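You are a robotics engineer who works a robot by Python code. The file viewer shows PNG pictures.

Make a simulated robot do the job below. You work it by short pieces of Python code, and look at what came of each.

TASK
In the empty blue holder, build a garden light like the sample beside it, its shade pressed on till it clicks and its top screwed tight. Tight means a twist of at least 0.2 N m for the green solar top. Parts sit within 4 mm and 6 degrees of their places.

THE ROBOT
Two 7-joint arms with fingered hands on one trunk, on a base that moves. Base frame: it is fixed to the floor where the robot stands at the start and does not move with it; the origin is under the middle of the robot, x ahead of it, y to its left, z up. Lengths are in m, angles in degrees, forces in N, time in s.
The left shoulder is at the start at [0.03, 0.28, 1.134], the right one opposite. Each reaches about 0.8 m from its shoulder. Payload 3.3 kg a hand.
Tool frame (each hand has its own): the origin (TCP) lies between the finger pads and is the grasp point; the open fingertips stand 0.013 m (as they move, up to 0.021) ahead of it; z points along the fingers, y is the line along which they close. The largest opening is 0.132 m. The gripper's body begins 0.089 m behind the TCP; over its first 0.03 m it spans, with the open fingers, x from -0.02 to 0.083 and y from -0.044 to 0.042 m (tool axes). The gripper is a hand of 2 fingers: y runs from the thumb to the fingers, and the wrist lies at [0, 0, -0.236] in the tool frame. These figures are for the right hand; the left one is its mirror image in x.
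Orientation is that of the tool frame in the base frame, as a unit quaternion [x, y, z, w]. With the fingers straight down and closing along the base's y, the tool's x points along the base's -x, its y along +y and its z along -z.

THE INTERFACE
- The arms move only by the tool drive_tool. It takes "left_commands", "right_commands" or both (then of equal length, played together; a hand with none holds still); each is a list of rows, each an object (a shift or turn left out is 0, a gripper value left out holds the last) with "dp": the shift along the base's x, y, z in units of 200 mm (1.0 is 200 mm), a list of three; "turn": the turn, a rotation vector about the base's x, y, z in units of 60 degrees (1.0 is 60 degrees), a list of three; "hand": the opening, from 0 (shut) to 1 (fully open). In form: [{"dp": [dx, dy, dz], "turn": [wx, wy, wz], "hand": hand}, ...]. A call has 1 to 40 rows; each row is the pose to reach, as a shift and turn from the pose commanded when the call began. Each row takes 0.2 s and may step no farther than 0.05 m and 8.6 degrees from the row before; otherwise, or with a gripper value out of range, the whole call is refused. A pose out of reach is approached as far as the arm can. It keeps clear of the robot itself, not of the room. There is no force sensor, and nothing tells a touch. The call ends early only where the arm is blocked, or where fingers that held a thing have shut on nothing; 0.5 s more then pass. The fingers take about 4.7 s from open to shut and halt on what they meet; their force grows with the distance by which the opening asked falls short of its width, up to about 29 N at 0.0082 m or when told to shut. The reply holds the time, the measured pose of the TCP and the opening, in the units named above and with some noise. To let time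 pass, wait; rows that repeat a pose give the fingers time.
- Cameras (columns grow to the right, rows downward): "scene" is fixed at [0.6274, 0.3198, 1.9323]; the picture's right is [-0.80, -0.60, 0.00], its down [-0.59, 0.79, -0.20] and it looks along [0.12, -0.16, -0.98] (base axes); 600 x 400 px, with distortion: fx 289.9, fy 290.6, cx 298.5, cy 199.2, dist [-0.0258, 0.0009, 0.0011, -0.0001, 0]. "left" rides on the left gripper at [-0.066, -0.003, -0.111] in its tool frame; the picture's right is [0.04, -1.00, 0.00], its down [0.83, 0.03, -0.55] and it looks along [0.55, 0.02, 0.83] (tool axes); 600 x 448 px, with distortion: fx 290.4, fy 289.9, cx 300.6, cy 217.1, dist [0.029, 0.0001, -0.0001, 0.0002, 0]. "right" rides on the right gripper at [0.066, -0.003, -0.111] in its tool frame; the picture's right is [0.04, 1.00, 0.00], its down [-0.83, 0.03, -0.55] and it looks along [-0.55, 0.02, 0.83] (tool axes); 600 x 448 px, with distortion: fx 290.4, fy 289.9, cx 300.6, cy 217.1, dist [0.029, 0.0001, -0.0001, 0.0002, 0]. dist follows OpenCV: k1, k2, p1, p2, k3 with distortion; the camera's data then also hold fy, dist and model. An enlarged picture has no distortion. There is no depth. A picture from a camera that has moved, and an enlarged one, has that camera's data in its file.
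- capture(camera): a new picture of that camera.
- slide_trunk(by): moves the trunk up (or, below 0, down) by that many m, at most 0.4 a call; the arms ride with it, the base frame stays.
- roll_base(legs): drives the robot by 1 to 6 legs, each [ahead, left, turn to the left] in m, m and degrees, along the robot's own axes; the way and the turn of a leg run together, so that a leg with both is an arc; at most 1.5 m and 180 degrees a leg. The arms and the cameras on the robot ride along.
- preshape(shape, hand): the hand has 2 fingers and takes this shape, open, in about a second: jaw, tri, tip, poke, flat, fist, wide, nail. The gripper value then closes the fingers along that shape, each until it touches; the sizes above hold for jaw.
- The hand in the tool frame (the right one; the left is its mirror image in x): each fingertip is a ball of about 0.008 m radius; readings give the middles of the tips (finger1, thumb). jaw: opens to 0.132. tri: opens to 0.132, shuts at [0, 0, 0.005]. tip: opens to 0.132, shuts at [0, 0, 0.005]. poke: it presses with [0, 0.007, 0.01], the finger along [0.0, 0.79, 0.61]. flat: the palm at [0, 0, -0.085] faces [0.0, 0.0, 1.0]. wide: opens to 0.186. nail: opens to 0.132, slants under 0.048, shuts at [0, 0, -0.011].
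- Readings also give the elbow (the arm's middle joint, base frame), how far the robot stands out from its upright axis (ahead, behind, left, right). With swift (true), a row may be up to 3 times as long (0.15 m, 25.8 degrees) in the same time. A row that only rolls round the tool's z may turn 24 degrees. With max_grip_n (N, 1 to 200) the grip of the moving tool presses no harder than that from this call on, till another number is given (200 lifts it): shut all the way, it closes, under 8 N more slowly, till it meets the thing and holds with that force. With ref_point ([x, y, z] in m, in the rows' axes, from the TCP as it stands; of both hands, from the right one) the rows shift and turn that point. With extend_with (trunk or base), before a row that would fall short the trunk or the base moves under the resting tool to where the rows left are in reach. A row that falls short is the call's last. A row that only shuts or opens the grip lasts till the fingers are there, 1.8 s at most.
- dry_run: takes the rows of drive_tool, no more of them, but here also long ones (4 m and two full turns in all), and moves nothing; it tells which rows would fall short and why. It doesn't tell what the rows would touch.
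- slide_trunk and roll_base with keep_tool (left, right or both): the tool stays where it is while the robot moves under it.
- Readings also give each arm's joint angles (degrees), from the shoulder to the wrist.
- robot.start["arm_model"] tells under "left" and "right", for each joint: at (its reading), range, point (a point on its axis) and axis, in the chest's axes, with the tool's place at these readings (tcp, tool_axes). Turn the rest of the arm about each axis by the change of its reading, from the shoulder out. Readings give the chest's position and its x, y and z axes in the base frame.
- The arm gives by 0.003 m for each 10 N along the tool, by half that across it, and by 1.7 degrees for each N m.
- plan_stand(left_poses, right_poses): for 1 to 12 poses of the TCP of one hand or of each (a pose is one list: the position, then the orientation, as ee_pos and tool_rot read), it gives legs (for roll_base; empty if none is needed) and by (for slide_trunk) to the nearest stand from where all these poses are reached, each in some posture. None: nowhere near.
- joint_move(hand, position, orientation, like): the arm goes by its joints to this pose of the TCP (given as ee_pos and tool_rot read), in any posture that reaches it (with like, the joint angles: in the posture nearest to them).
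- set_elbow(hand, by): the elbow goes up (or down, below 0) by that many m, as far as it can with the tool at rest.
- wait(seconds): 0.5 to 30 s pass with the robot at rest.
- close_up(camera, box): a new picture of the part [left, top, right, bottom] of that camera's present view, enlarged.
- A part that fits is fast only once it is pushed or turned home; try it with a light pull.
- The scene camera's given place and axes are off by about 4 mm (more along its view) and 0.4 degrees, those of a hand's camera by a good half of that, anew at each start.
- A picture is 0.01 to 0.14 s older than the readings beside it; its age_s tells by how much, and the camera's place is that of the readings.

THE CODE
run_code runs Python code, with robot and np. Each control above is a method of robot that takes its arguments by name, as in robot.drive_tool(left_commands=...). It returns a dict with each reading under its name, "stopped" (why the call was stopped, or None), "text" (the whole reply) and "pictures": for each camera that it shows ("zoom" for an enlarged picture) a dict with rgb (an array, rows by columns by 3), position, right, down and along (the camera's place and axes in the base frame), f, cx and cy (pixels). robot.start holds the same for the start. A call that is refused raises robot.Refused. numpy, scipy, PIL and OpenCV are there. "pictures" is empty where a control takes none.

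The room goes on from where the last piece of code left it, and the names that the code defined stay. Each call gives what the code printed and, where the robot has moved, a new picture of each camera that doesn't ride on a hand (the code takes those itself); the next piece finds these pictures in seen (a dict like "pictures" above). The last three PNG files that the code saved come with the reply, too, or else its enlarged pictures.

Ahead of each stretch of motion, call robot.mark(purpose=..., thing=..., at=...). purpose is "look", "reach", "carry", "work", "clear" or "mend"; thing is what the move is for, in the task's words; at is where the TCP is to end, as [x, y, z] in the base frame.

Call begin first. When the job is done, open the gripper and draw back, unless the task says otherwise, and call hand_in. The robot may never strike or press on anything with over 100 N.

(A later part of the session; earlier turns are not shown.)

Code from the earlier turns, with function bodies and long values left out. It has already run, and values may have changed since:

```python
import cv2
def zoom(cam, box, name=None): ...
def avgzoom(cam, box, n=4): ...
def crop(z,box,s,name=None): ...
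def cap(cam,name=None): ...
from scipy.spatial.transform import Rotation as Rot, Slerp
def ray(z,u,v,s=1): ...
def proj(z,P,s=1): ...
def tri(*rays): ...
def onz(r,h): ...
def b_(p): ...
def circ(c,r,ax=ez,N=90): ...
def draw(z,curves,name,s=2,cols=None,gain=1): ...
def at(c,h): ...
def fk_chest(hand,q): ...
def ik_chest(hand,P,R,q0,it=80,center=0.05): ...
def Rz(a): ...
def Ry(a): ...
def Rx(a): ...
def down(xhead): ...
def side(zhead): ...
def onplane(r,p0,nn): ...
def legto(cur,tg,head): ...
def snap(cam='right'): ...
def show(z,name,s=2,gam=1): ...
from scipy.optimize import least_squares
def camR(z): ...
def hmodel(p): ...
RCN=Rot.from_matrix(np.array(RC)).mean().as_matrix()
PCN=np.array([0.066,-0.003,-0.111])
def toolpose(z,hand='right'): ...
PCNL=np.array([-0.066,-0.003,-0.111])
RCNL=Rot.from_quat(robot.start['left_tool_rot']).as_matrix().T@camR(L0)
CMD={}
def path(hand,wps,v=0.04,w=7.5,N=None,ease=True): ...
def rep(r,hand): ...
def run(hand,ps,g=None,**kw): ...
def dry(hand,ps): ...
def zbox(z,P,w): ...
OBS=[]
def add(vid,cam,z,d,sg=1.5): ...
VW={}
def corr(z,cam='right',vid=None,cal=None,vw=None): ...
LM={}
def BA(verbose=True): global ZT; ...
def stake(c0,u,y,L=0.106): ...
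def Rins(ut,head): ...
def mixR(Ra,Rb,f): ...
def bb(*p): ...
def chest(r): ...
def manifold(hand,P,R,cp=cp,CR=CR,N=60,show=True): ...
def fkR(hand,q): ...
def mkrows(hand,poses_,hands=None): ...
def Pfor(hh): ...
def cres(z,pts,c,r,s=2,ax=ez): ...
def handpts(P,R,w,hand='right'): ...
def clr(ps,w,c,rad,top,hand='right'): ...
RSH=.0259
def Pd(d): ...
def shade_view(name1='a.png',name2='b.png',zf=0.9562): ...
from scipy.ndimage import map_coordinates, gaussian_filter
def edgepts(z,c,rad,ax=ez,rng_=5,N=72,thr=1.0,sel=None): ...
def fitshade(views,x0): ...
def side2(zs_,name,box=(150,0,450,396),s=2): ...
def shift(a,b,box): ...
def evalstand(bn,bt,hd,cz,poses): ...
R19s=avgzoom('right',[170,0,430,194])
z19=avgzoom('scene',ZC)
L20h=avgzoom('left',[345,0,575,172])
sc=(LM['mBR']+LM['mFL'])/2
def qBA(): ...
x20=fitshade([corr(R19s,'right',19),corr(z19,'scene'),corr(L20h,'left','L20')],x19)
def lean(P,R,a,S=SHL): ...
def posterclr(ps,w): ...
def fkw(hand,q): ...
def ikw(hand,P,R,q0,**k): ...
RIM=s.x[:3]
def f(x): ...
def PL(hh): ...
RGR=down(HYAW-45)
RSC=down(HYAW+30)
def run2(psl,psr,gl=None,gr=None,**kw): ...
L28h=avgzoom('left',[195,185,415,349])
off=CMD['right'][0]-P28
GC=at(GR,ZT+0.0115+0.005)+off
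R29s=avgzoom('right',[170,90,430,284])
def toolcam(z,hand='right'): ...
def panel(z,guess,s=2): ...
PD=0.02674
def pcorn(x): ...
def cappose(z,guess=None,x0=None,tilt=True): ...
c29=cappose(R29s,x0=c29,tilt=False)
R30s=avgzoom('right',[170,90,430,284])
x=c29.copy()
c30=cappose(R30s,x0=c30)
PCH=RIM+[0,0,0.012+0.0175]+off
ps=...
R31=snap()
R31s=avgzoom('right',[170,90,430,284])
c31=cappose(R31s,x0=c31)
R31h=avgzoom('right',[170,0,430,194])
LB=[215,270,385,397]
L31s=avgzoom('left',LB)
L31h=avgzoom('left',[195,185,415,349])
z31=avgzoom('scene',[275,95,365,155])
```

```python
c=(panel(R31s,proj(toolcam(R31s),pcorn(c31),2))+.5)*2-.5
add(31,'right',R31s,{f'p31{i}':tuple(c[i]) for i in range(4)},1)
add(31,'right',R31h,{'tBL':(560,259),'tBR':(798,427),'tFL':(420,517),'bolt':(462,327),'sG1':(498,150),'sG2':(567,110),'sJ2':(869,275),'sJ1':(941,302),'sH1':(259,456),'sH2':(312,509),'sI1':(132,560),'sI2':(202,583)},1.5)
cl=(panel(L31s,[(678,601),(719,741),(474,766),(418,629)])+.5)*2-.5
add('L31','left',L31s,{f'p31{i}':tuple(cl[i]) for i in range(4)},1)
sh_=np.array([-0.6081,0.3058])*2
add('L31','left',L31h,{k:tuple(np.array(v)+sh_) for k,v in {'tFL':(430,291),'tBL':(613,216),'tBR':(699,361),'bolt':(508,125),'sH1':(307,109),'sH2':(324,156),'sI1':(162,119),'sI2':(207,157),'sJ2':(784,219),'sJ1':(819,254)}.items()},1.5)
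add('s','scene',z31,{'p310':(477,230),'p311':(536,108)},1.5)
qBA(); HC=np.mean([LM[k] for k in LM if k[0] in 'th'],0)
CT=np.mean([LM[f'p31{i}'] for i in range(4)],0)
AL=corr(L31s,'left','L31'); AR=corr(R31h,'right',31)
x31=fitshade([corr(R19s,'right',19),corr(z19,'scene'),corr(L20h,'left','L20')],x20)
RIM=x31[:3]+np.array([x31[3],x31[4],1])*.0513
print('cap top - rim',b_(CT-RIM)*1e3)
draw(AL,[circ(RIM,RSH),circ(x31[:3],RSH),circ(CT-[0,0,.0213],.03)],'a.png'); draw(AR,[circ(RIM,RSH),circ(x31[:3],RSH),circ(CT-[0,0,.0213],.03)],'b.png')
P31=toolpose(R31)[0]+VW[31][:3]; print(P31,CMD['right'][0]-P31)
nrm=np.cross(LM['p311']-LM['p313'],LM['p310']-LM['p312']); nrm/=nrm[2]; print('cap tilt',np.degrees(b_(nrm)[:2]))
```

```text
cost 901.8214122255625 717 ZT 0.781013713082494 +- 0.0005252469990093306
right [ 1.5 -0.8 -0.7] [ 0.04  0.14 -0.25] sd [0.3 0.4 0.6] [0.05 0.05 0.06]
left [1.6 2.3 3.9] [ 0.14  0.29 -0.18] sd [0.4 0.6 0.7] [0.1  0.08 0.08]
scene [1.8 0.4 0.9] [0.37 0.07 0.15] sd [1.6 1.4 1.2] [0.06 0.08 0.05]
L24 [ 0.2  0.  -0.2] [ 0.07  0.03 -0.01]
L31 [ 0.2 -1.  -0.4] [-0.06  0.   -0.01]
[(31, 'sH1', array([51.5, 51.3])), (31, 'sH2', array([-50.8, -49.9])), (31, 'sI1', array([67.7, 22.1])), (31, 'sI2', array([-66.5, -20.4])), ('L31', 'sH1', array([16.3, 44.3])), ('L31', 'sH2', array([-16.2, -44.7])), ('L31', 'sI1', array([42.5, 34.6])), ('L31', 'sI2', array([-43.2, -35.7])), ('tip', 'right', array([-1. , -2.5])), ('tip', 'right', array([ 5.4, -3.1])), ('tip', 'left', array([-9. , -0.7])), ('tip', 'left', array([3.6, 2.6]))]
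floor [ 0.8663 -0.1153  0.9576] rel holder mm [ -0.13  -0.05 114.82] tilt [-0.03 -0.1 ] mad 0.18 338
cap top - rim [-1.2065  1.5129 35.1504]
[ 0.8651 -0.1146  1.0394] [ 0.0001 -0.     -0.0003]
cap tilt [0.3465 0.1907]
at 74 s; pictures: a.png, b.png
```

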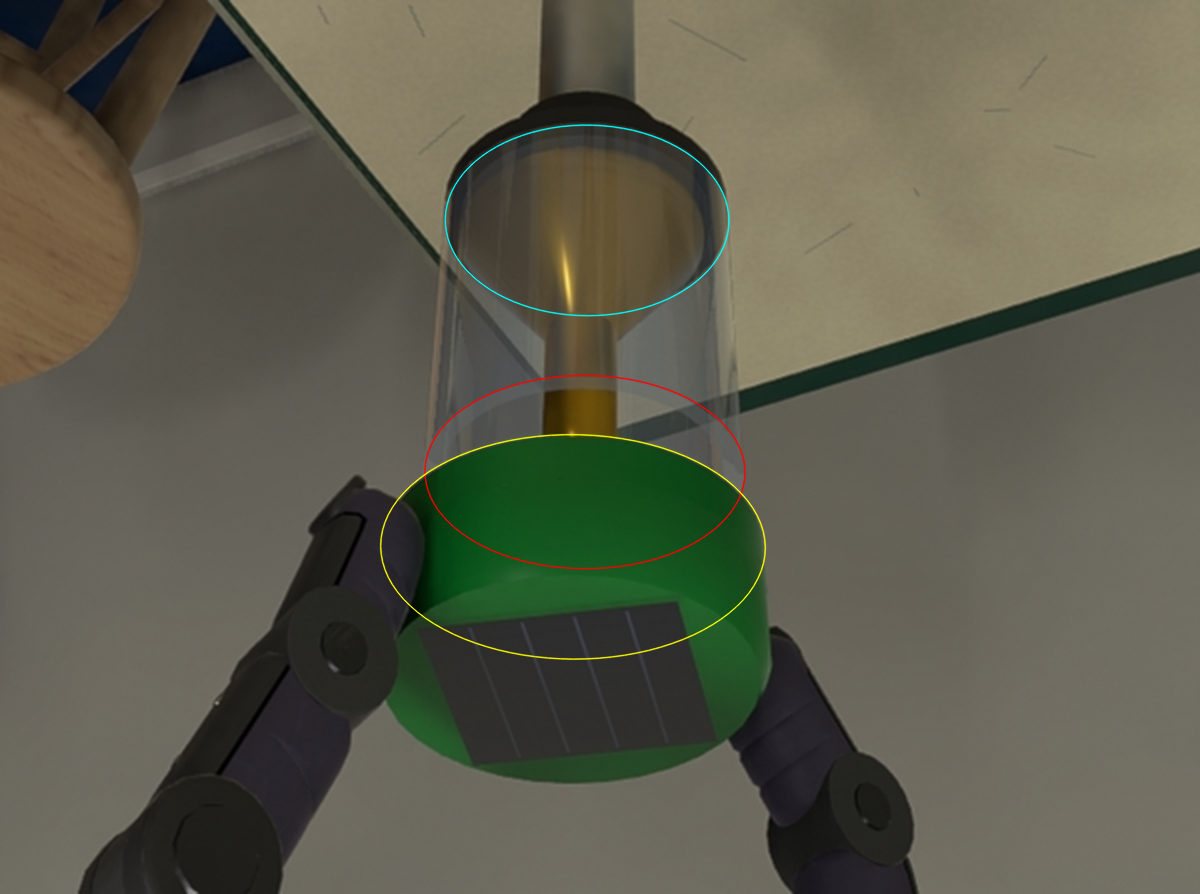

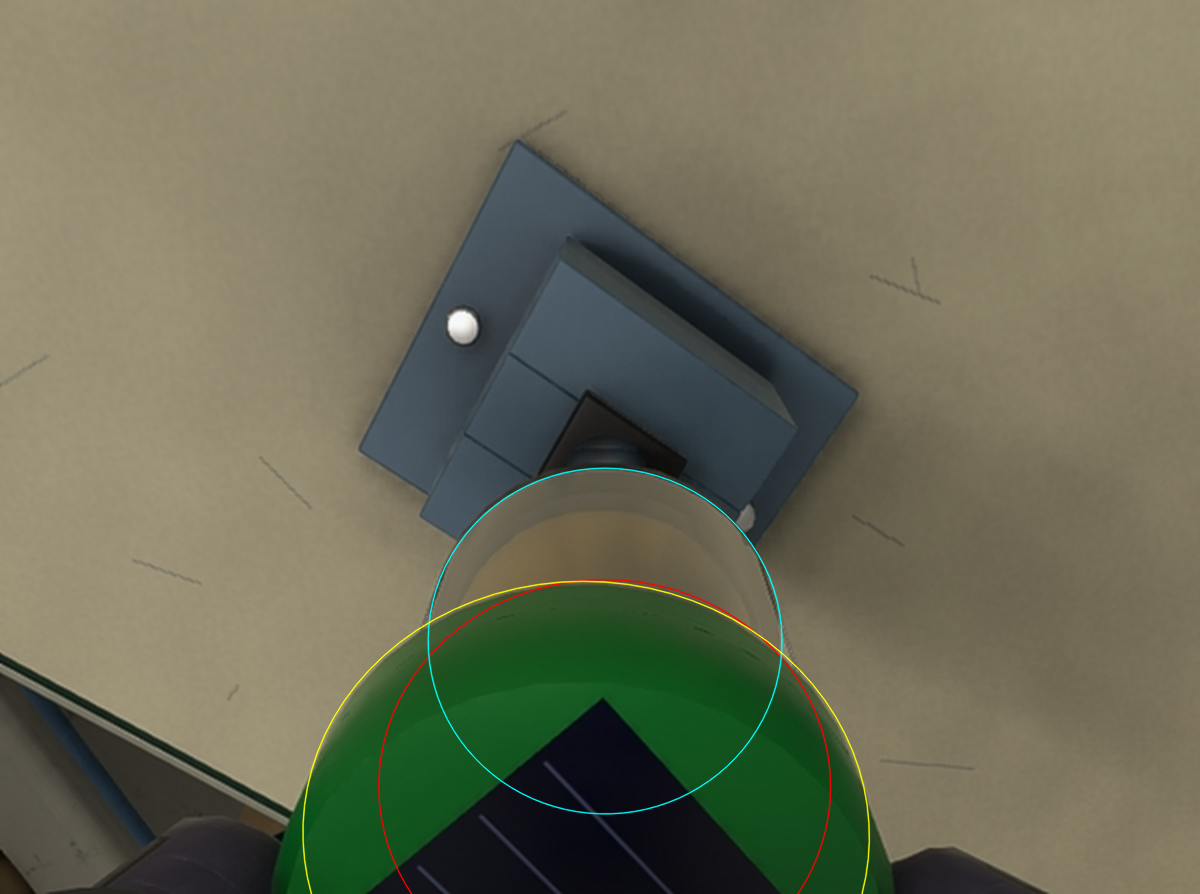

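```python
sw={'sH1':'sH2','sH2':'sH1','sI1':'sI2','sI2':'sI1'}
OBS[:]=[(o[0],o[1],o[2],sw[o[3]],o[4],o[5]) if (o[0] in (31,'L31') and o[3] in sw) else o for o in OBS]
qBA(); HC=np.mean([LM[k] for k in LM if k[0] in 'th'],0); CT=np.mean([LM[f'p31{i}'] for i in range(4)],0)
x31=fitshade([corr(R19s,'right',19),corr(z19,'scene'),corr(L20h,'left','L20')],x20); RIM=x31[:3]+np.array([x31[3],x31[4],1])*.0513
print('cap top - rim',b_(CT-RIM)*1e3)
AL=corr(L31s,'left','L31')
def capheight(z):
    g=gaussian_filter(z['rgb'].astype(float),(.6,.6,0)); cols=slice(284,302)
    m=(g[...,1]-.5*(g[...,0]+g[...,2]))[:,cols].mean(1); l=g.mean(2)[:,cols].mean(1)
    def pk(d,a,b):
        j=a+np.argmax(d[a:b]); w=d[j-2:j+3].clip(0); return (w*np.arange(j-2,j+3)).sum()/w.sum()
    vc=pk(np.gradient(m),140,240); vh=pk(-np.gradient(l),30,56)
    dn=AL['position']-RIM; dn[2]=0; dn/=np.linalg.norm(dn)
    zc_=onplane(ray(AL,292.5,vc),RIM+dn*.03,dn)[2]; zh_=onplane(ray(AL,292.5,vh),RIM+dn*.0145,dn)[2]
    return zc_,zh_
h0=capheight(L31s); H0=(CT-RIM)[2]
def status(show_=True):
    global c_now
    zl=avgzoom('left',LB); h_=capheight(zl); top=(H0+(h_[0]-h_[1])-(h0[0]-h0[1]))*1e3
    print('cap top over rim %.2f mm; hub moved %.2f'%(top,(h_[1]-h0[1])*1e3))
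    zr_=avgzoom('right',[170,90,430,284])
    if show_: show(zl,'a.png'); show(zr_,'b.png')
    try: c_now=cappose(zr_,x0=c_now); c_now=cappose(zr_,x0=c_now)
    except Exception as e: print(e)
    P,R=toolpose(zr_); print('tool',P,'rot err',Rot.from_matrix(R@CMD['right'][1].T).as_rotvec(degrees=True).round(2))
    return zl,zr_
c_now=c31
ECC=np.array([c31[0],c31[1],0]); RSC0=Rot.from_rotvec([-.15,-.1,0],degrees=True).as_matrix()@RSC
AX=CMD['right'][0]+(RIM-CT)*[1,1,0]+RSC@ECC; Z0=CMD['right'][0][2]-H0
def SP(top_mm,ang):
    R=RSC0@Rz(ang); return (at(AX-R@ECC,Z0+top_mm*1e-3),R)
robot.mark(purpose="carry",thing="the green solar top, onto the shade",at=SP(17.5,0)[0].tolist())
r=run('right',[SP(h_,a) for h_,a in ((30,-4),(25,-8),(22,-10),(19.5,-10),(17.5,-10))])
zl32,zr32=status()
```

```text
cost 63.52549972323756 717 ZT 0.7810112979424502 +- 0.0005243129656766647
right [ 1.5 -0.8 -0.7] [ 0.04  0.15 -0.25] sd [0.3 0.4 0.6] [0.05 0.05 0.06]
left [1.6 2.4 4. ] [ 0.16  0.28 -0.16] sd [0.4 0.6 0.7] [0.1  0.08 0.08]
scene [1.9 0.5 1. ] [0.37 0.06 0.15] sd [1.6 1.4 1.2] [0.06 0.08 0.05]
L24 [ 0.2  0.1 -0.2] [0.06 0.03 0.  ]
L31 [ 0.3 -1.  -0.4] [-0.06  0.   -0.02]
[('tip', 'right', array([-0.7, -2.4])), ('tip', 'right', array([ 5.5, -3. ])), ('tip', 'left', array([-9.1, -1. ])), ('tip', 'left', array([3.7, 2. ]))]
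floor [ 0.8663 -0.1153  0.9576] rel holder mm [ -0.13  -0.03 114.84] tilt [-0.02 -0.16] mad 0.17 334
cap top - rim [-1.2453  1.5327 35.0572]
t 75.5 stopped None pos [0.8663, -0.1162, 1.02] err mm [-0.7 -0.9 -1.6] rot err [ 0.18  0.26 -0.1 ] w 0.0542 tips [[0.0002, 0.0351, 0.0051], [-0.0002, -0.0348, 0.0043]] q [110.7, -14.9, -119.3, 75.8, -60.3, 27.1, -158.1] elbow [0.762, -0.2886, 1.3932] chest [0.4928, -0.0988, 1.3133]
cap top over rim 18.16 mm; hub moved 0.28
cap in tool mm [-0.26 -0.39 -4.79] tilt [-0.03  0.02] spin 1.4 res 0.24
cap in tool mm [-0.26 -0.39 -4.8 ] tilt [-0.01  0.04] spin 1.41 res 0.2
tool [ 0.8686 -0.1164  1.0212] rot err [ 0.18  0.18 -0.31]
at 75 s; pictures: scene, a.png, b.png
```

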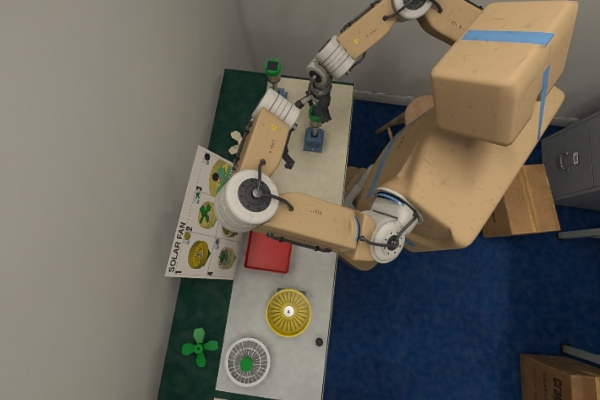

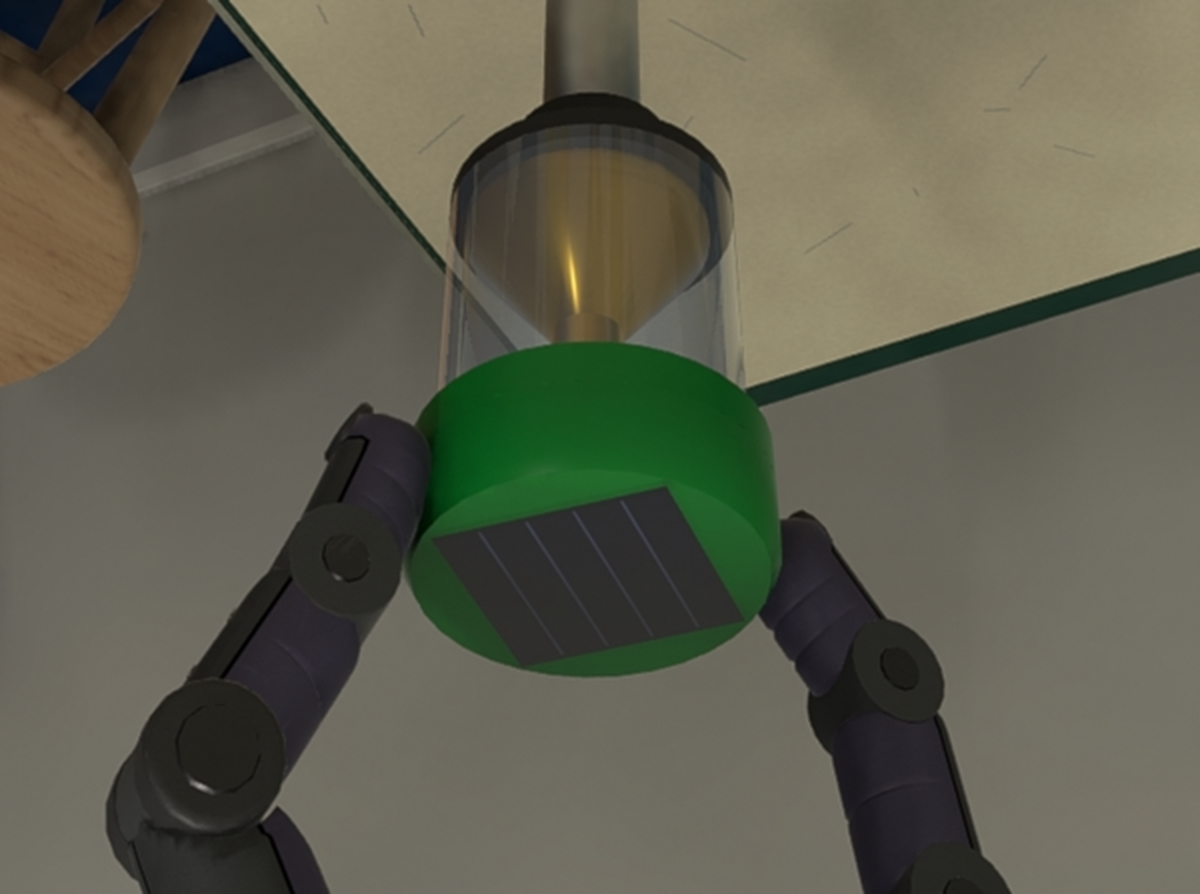

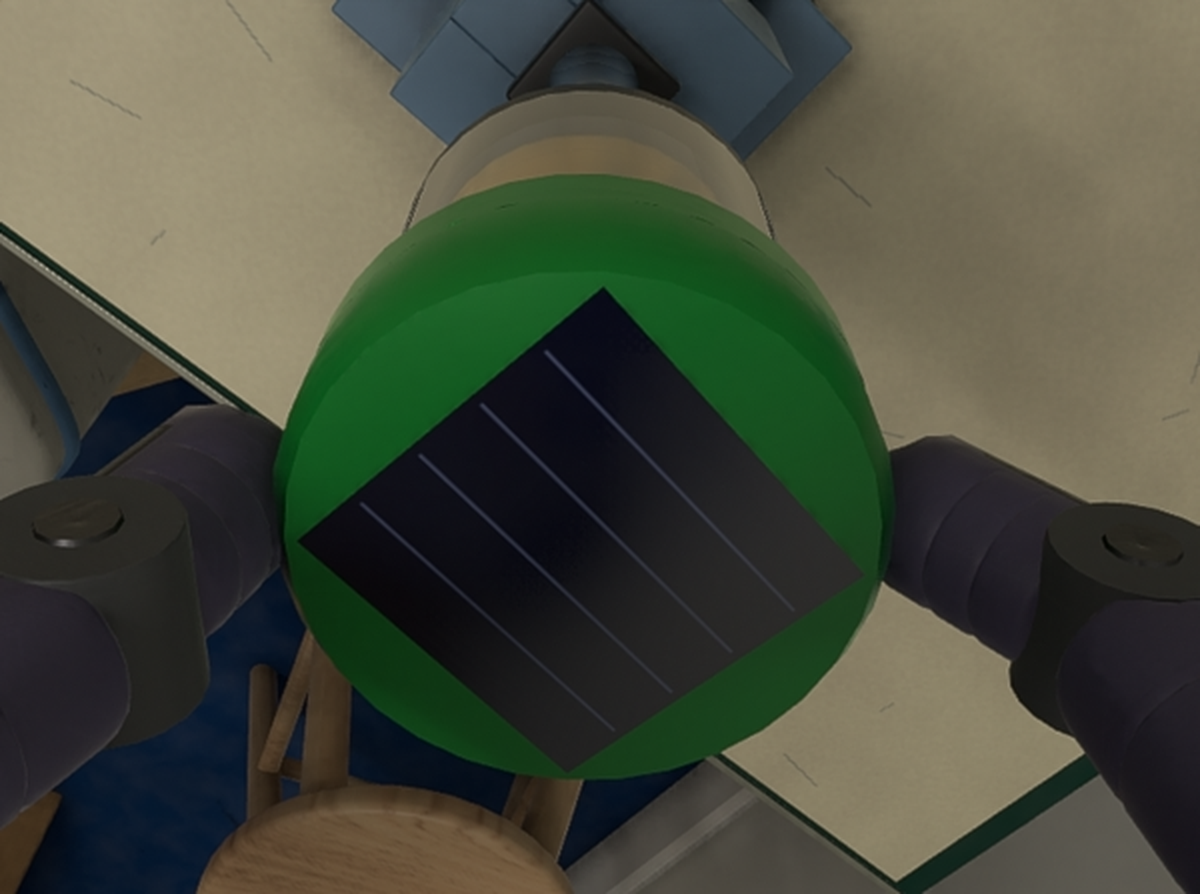

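```python
AX=AX+bb(-0.0007,0.0004,0); ECC=np.array([-0.00025,-0.0004,0])
def screw(a0,a1,h0_,h1_,step=15,**kw):
    for st in (step,8):
        N=int(np.ceil(abs(a1-a0)/st)); ps=[SP(h0_+(h1_-h0_)*(i+1)/N,a0+(a1-a0)*(i+1)/N) for i in range(N)]
        try: return run('right',ps,**kw)
        except robot.Refused as e: print('refused',e)
robot.mark(purpose="work",thing="screw the green solar top tight",at=SP(15,0)[0].tolist())
r=screw(-10,80,16.2,15.5)
zl33,zr33=status()
```

```text
t 77.1 stopped None pos [0.8665, -0.1161, 1.0201] err mm [ 0.6 -0.4  0.5] rot err [-0.14 -0.2  -0.09] w 0.0542 tips [[0.0002, 0.0351, 0.0051], [-0.0002, -0.0348, 0.0043]] q [104.5, -13.3, -110.0, 72.5, -71.7, 19.6, -74.3] elbow [0.77, -0.2976, 1.3745] chest [0.4928, -0.097, 1.3133]
cap top over rim 17.44 mm; hub moved -0.04
cap in tool mm [-0.15 -0.48 -5.32] tilt [ 0.19 -0.32] spin 0.95 res 0.15
cap in tool mm [-0.16 -0.48 -5.3 ] tilt [ 0.19 -0.36] spin 0.95 res 0.14
tool [ 0.8659 -0.1163  1.0198] rot err [ 0.02 -0.12 -0.29]
at 77 s; pictures: scene, a.png, b.png
```

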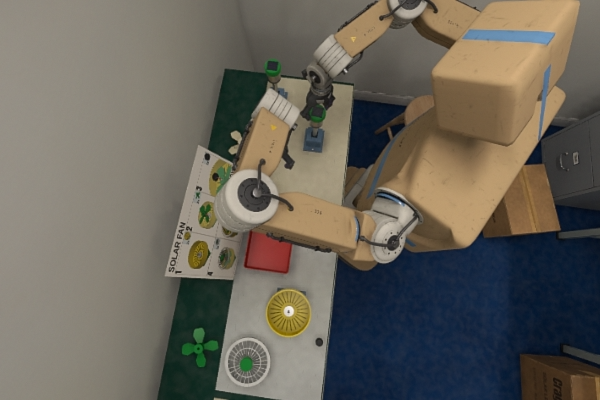

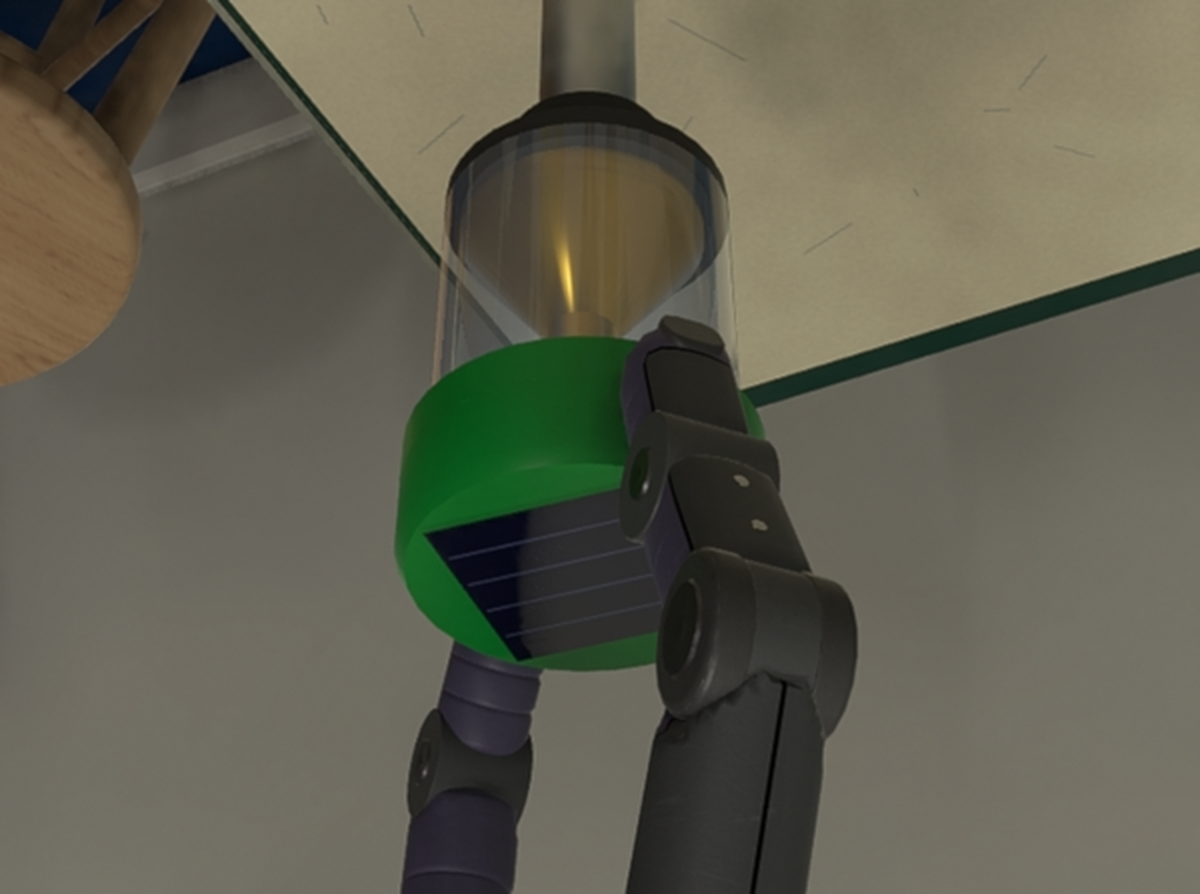

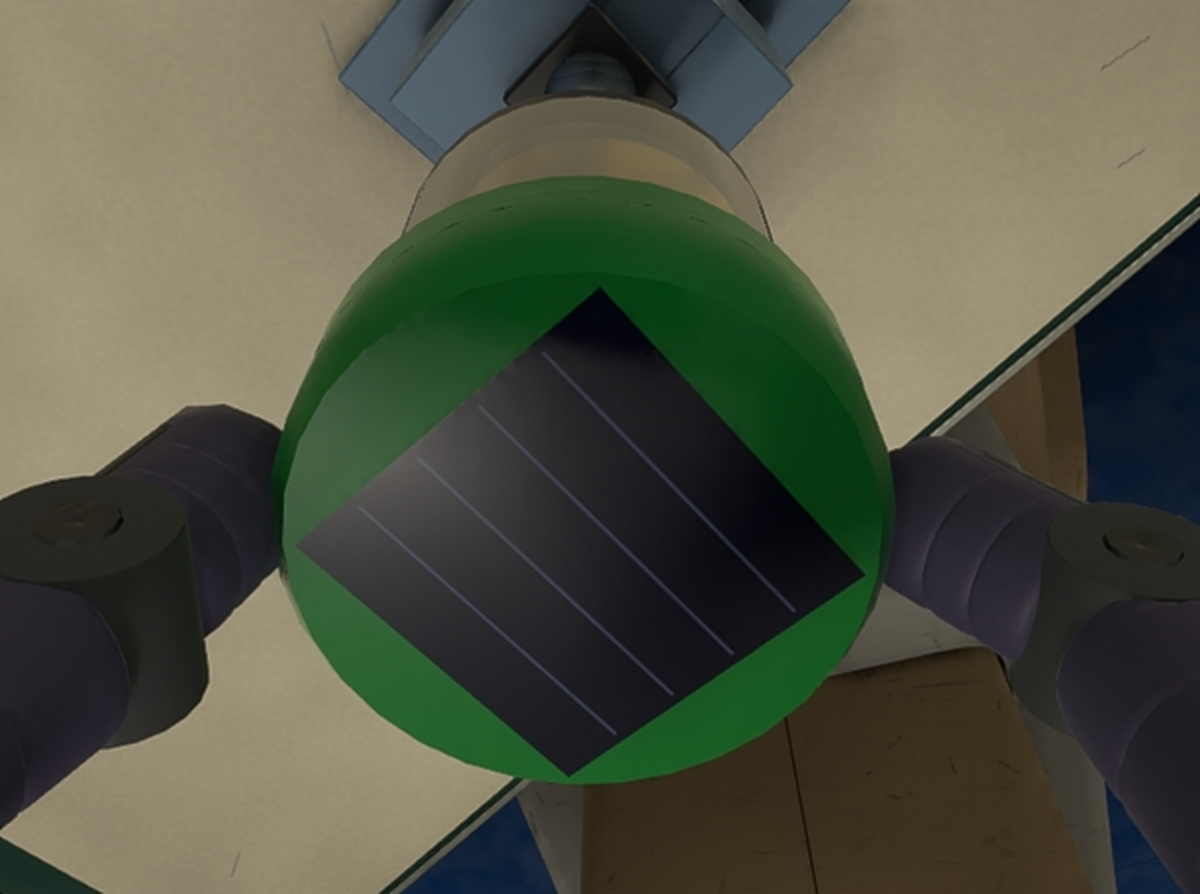

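```python
r=screw(80,245,15.5,14.3,step=18)
zl34,zr34=status()
```

```text
t 79.6 stopped None pos [0.8654, -0.1158, 1.018] err mm [-0.2 -1.  -0.4] rot err [-0.19  0.23 -0.19] w 0.0542 tips [[0.0002, 0.0351, 0.0051], [-0.0002, -0.0348, 0.0043]] q [104.7, -14.0, -110.5, 71.7, -71.6, 20.6, 90.5] elbow [0.7706, -0.2952, 1.3711] chest [0.4918, -0.0973, 1.3131]
cap top over rim 15.50 mm; hub moved -0.56
cap in tool mm [-0.23 -0.54 -5.33] tilt [-0.41 -0.08] spin 0.97 res 0.06
cap in tool mm [-0.22 -0.54 -5.36] tilt [-0.39 -0.02] spin 0.98 res 0.08
tool [ 0.8654 -0.1144  1.0176] rot err [-0.31  0.29 -0.15]
at 80 s; pictures: scene, a.png, b.png
```

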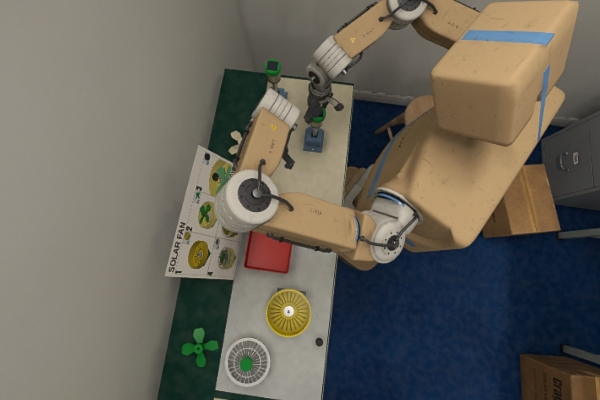

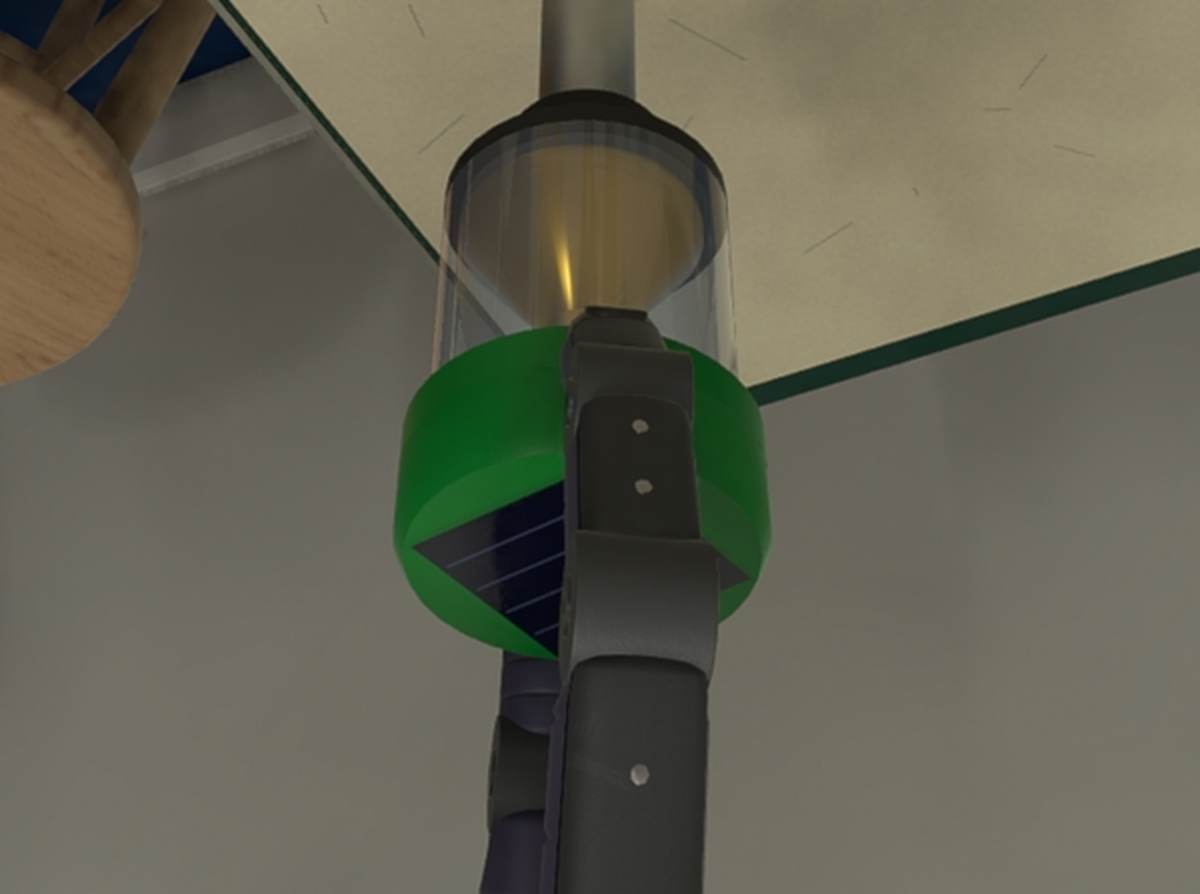

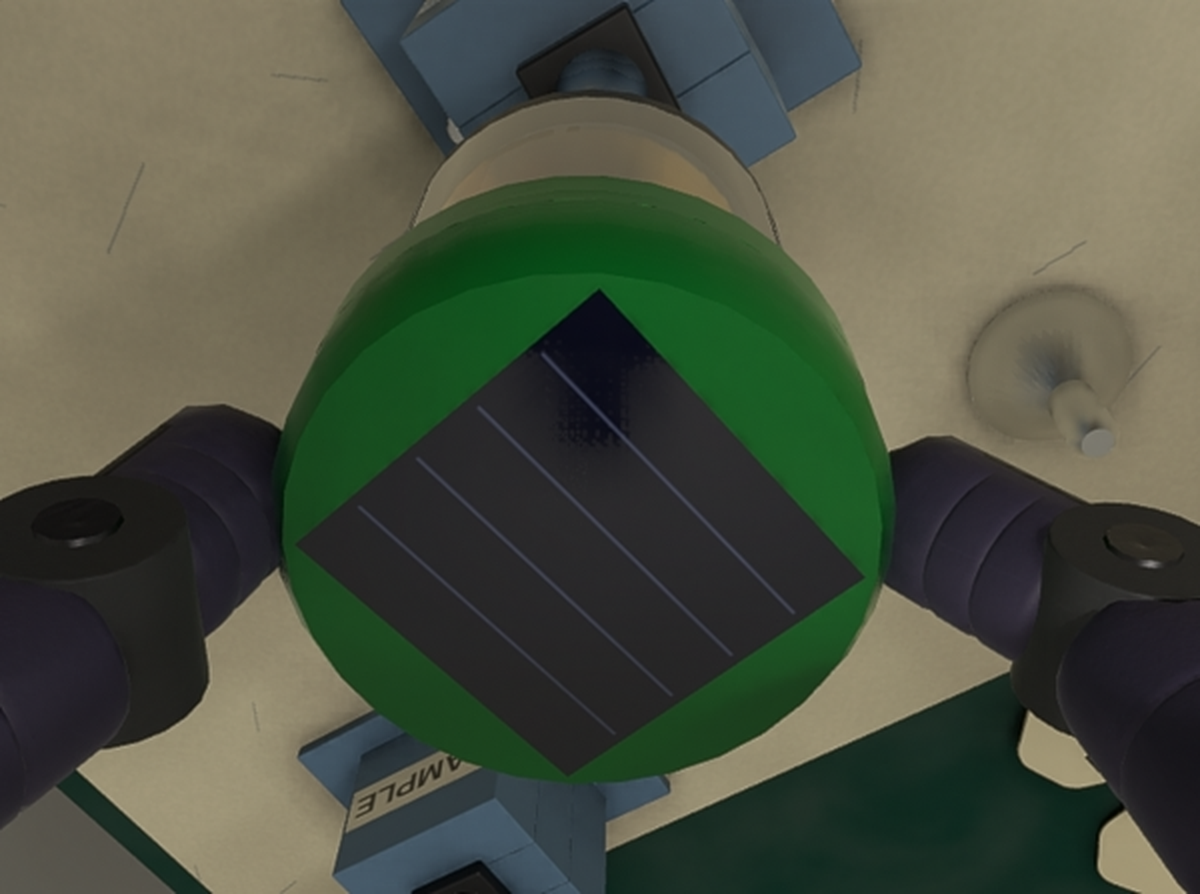

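```python
ang=245; hh=14.3
while ang<320:
    r=screw(ang,ang+25,hh,hh-0.2,step=13); ang+=25; hh-=0.2
    zl,zr_=status()
    if r['stopped'] or abs(c_now[5]-0.97)>0.8: break
print(ang)
```

```text
t 80.4 stopped None pos [0.8655, -0.1156, 1.0176] err mm [-0.3 -0.8 -0.6] rot err [-0.07  0.16 -0.11] w 0.0542 tips [[0.0002, 0.0351, 0.0051], [-0.0002, -0.0348, 0.0043]] q [103.1, -13.6, -108.2, 70.8, -74.1, 18.4, 114.0] elbow [0.7733, -0.2947, 1.365] chest [0.4924, -0.0982, 1.3139]
cap top over rim 15.66 mm; hub moved -0.37
cap in tool mm [-0.17 -0.54 -5.46] tilt [-0.26  0.26] spin 1.01 res 0.1
cap in tool mm [-0.17 -0.54 -5.46] tilt [-0.27  0.27] spin 0.98 res 0.09
tool [ 0.8667 -0.1142  1.0184] rot err [-0.11  0.11 -0.13]
t 81.2 stopped None pos [0.8656, -0.1159, 1.0176] err mm [-0.4 -1.1 -0.4] rot err [ 0.1  -0.   -0.11] w 0.0542 tips [[0.0002, 0.0351, 0.0051], [-0.0002, -0.0348, 0.0043]] q [104.8, -13.5, -110.7, 72.6, -70.9, 20.3, 141.0] elbow [0.7707, -0.2959, 1.3716] chest [0.4922, -0.0981, 1.3134]
cap top over rim 15.58 mm; hub moved -0.41
cap in tool mm [-0.2  -0.5  -5.14] tilt [0.05 0.25] spin 0.98 res 0.14
cap in tool mm [-0.19 -0.5  -5.17] tilt [0.04 0.27] spin 0.96 res 0.1
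tool [ 0.8669 -0.1155  1.0185] rot err [ 0.15 -0.03 -0.2 ]
t 82.1 stopped None pos [0.866, -0.1142, 1.0176] err mm [-0.2  0.8 -0.2] rot err [ 0.08  0.01 -0.08] w 0.0542 tips [[0.0002, 0.0351, 0.0051], [-0.0002, -0.0348, 0.0043]] q [101.6, -12.9, -105.7, 70.5, -76.2, 16.1, 162.8] elbow [0.7758, -0.2993, 1.36] chest [0.4923, -0.098, 1.3135]
cap top over rim 15.27 mm; hub moved -0.43
cap in tool mm [-0.23 -0.52 -5.29] tilt [-0.15  0.13] spin 0.99 res 0.14
cap in tool mm [-0.25 -0.52 -5.27] tilt [-0.15  0.1 ] spin 0.99 res 0.12
tool [ 0.8676 -0.1147  1.0181] rot err [ 0.13 -0.1  -0.09]
320
at 82 s; pictures: scene, a.png, b.png
```

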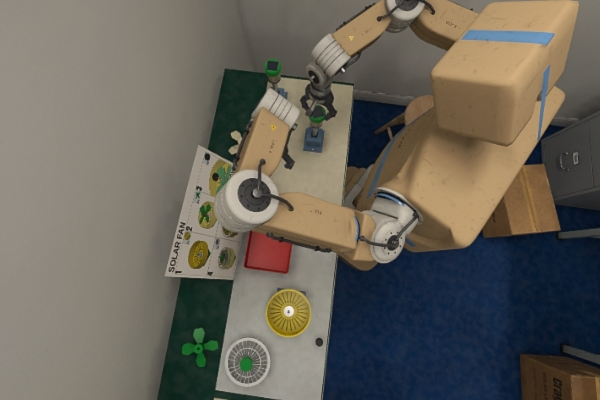

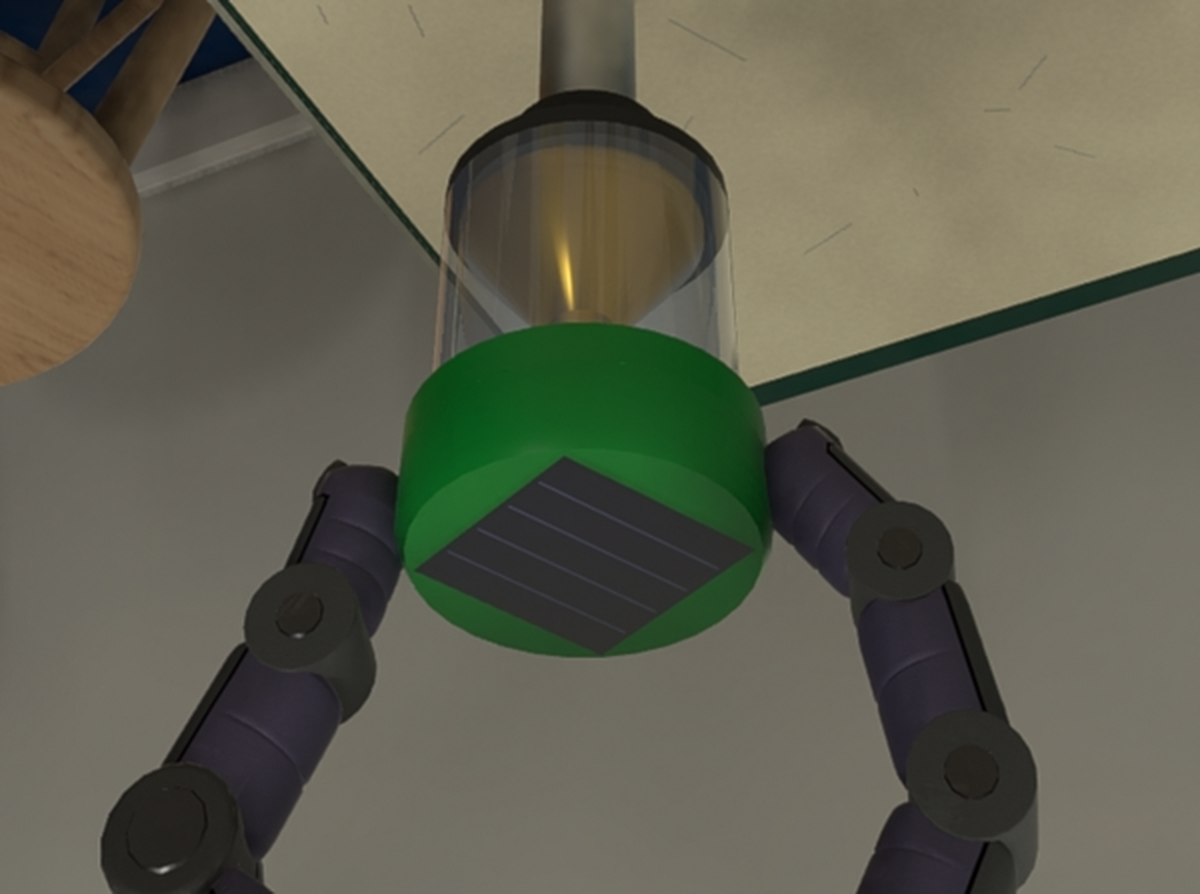

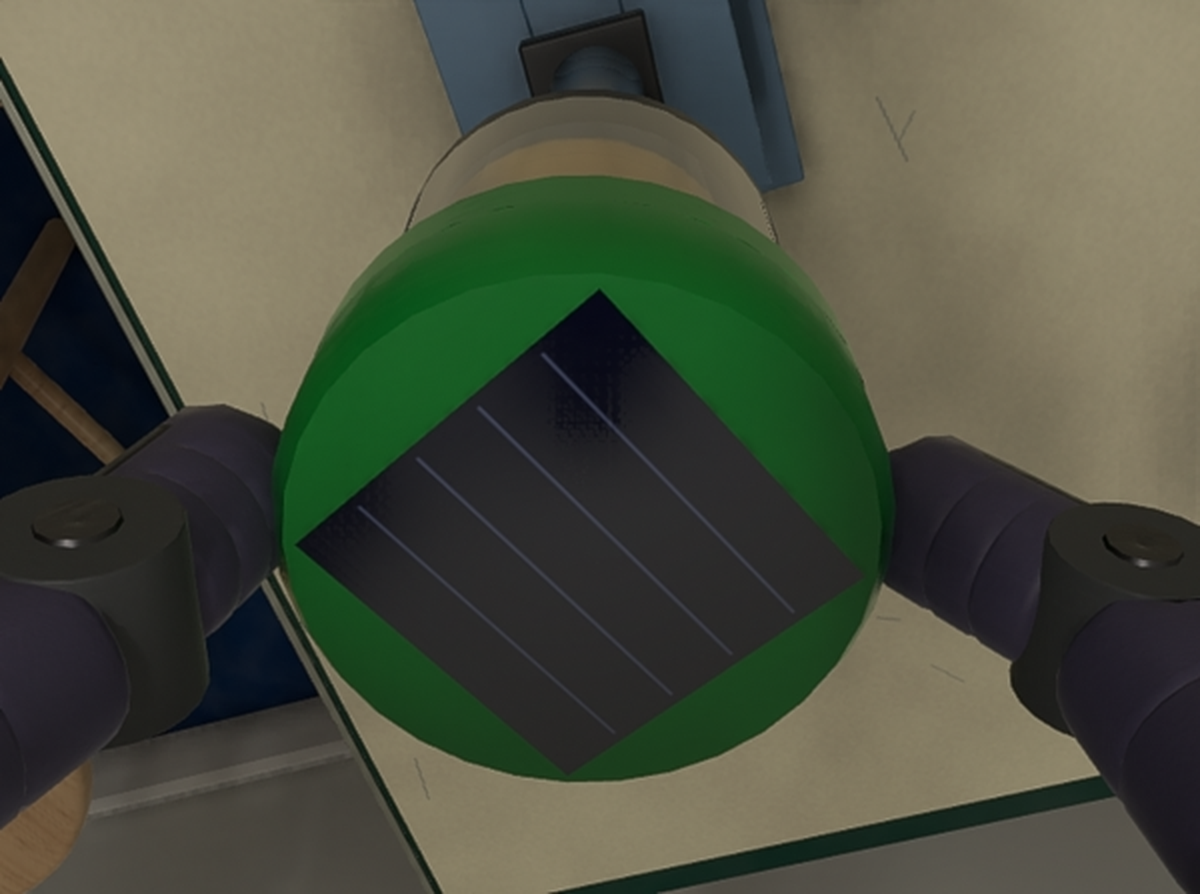

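```python
ps=[tuple(CMD['right'])]+[SP(14.6,320-22.5*(i+1)) for i in range(8)]+[SP(14.6,140)]
r=run('right',ps,[0.53]*9+[0.0],max_grip_n=12)
ang=140; hh=14.6
zl35,zr35=status(); spin0=c_now[5]
```

```text
t 86.1 stopped None pos [0.8655, -0.1152, 1.0179] err mm [ 0.1  0.4 -0.8] rot err [-0.09  0.    0.08] w 0.0543 tips [[0.0002, 0.0351, 0.0051], [-0.0003, -0.0355, 0.0042]] q [111.7, -15.7, -121.6, 77.0, -57.4, 27.8, -6.1] elbow [0.7593, -0.2887, 1.3992] chest [0.4926, -0.0981, 1.3134]
cap top over rim 15.27 mm; hub moved -0.40
cap in tool mm [-0.49 -0.8  -6.05] tilt [0.05 0.08] spin 0.98 res 0.11
cap in tool mm [-0.47 -0.79 -6.08] tilt [0.07 0.08] spin 0.99 res 0.11
tool [ 0.8656 -0.1165  1.0174] rot err [-0.1   0.04  0.12]
at 86 s; pictures: scene, a.png, b.png
```

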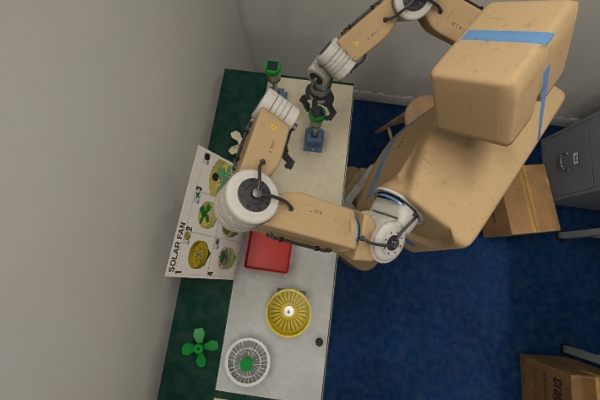

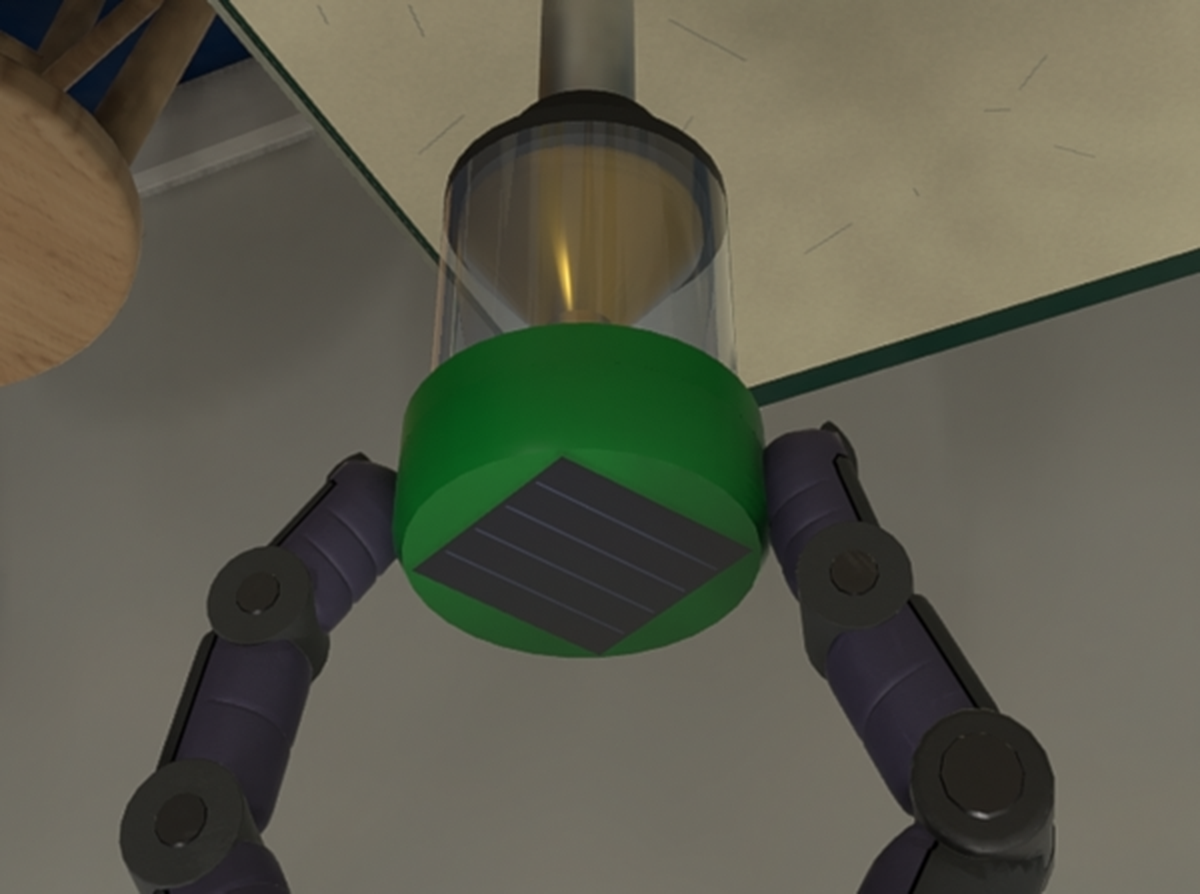

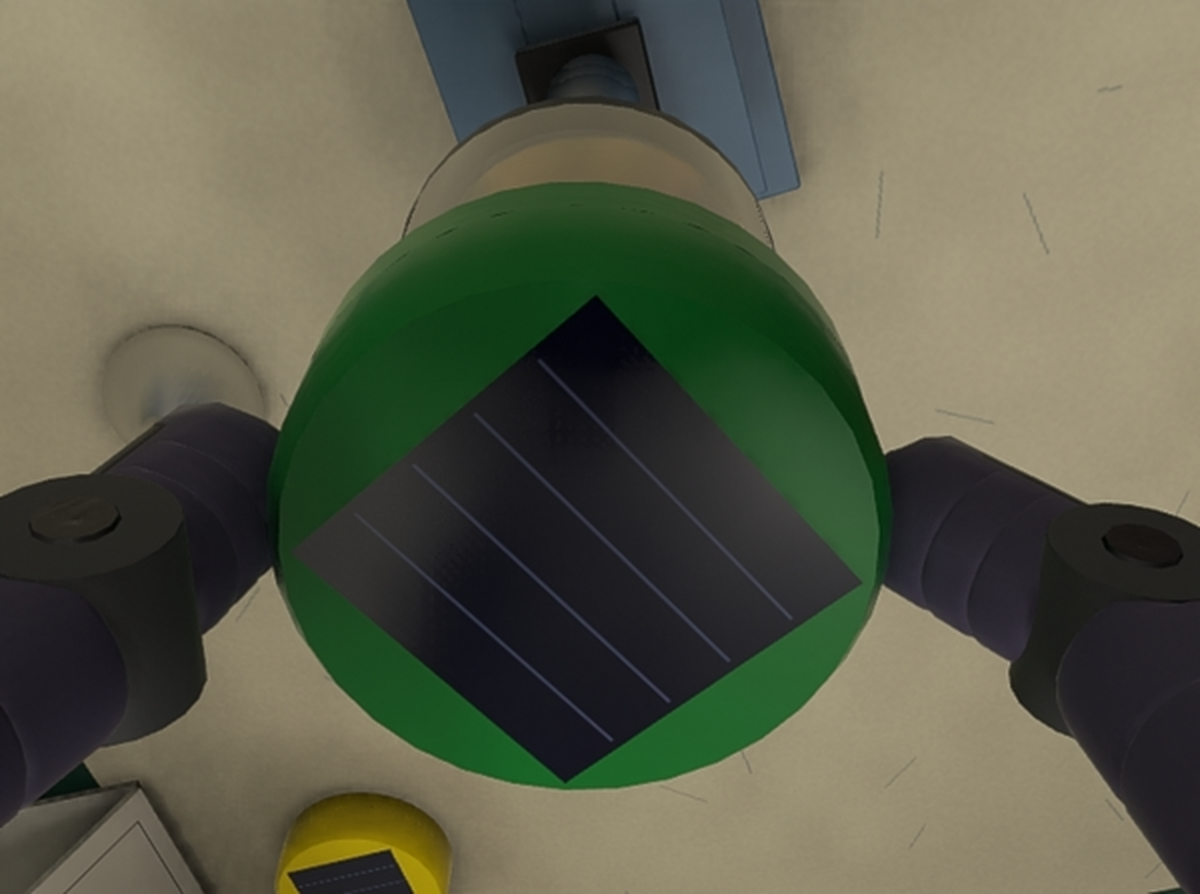

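```python
while ang<310:
    r=screw(ang,ang+20,hh,hh-0.25,step=10); ang+=20; hh-=0.25
    zl,zr_=status()
    if r['stopped'] or abs(c_now[5]-spin0)>0.8: break
print(ang)
```

```text
t 86.9 stopped None pos [0.8653, -0.1149, 1.0178] err mm [-0.1  0.5 -0.6] rot err [-0.33  0.15  0.45] w 0.0542 tips [[0.0002, 0.0351, 0.0051], [-0.0003, -0.0355, 0.0042]] q [109.1, -15.0, -117.8, 75.2, -62.7, 25.5, 10.5] elbow [0.7652, -0.2897, 1.3895] chest [0.4927, -0.0982, 1.3135]
cap top over rim 15.08 mm; hub moved -0.49
cap in tool mm [-0.6  -0.71 -5.94] tilt [ 0.11 -0.26] spin -1.13 res 0.1
cap in tool mm [-0.59 -0.71 -5.95] tilt [ 0.11 -0.24] spin -1.13 res 0.02
tool [ 0.8644 -0.1161  1.0169] rot err [-0.17  0.24  0.25]
160
at 87 s; pictures: scene, a.png, b.png
```

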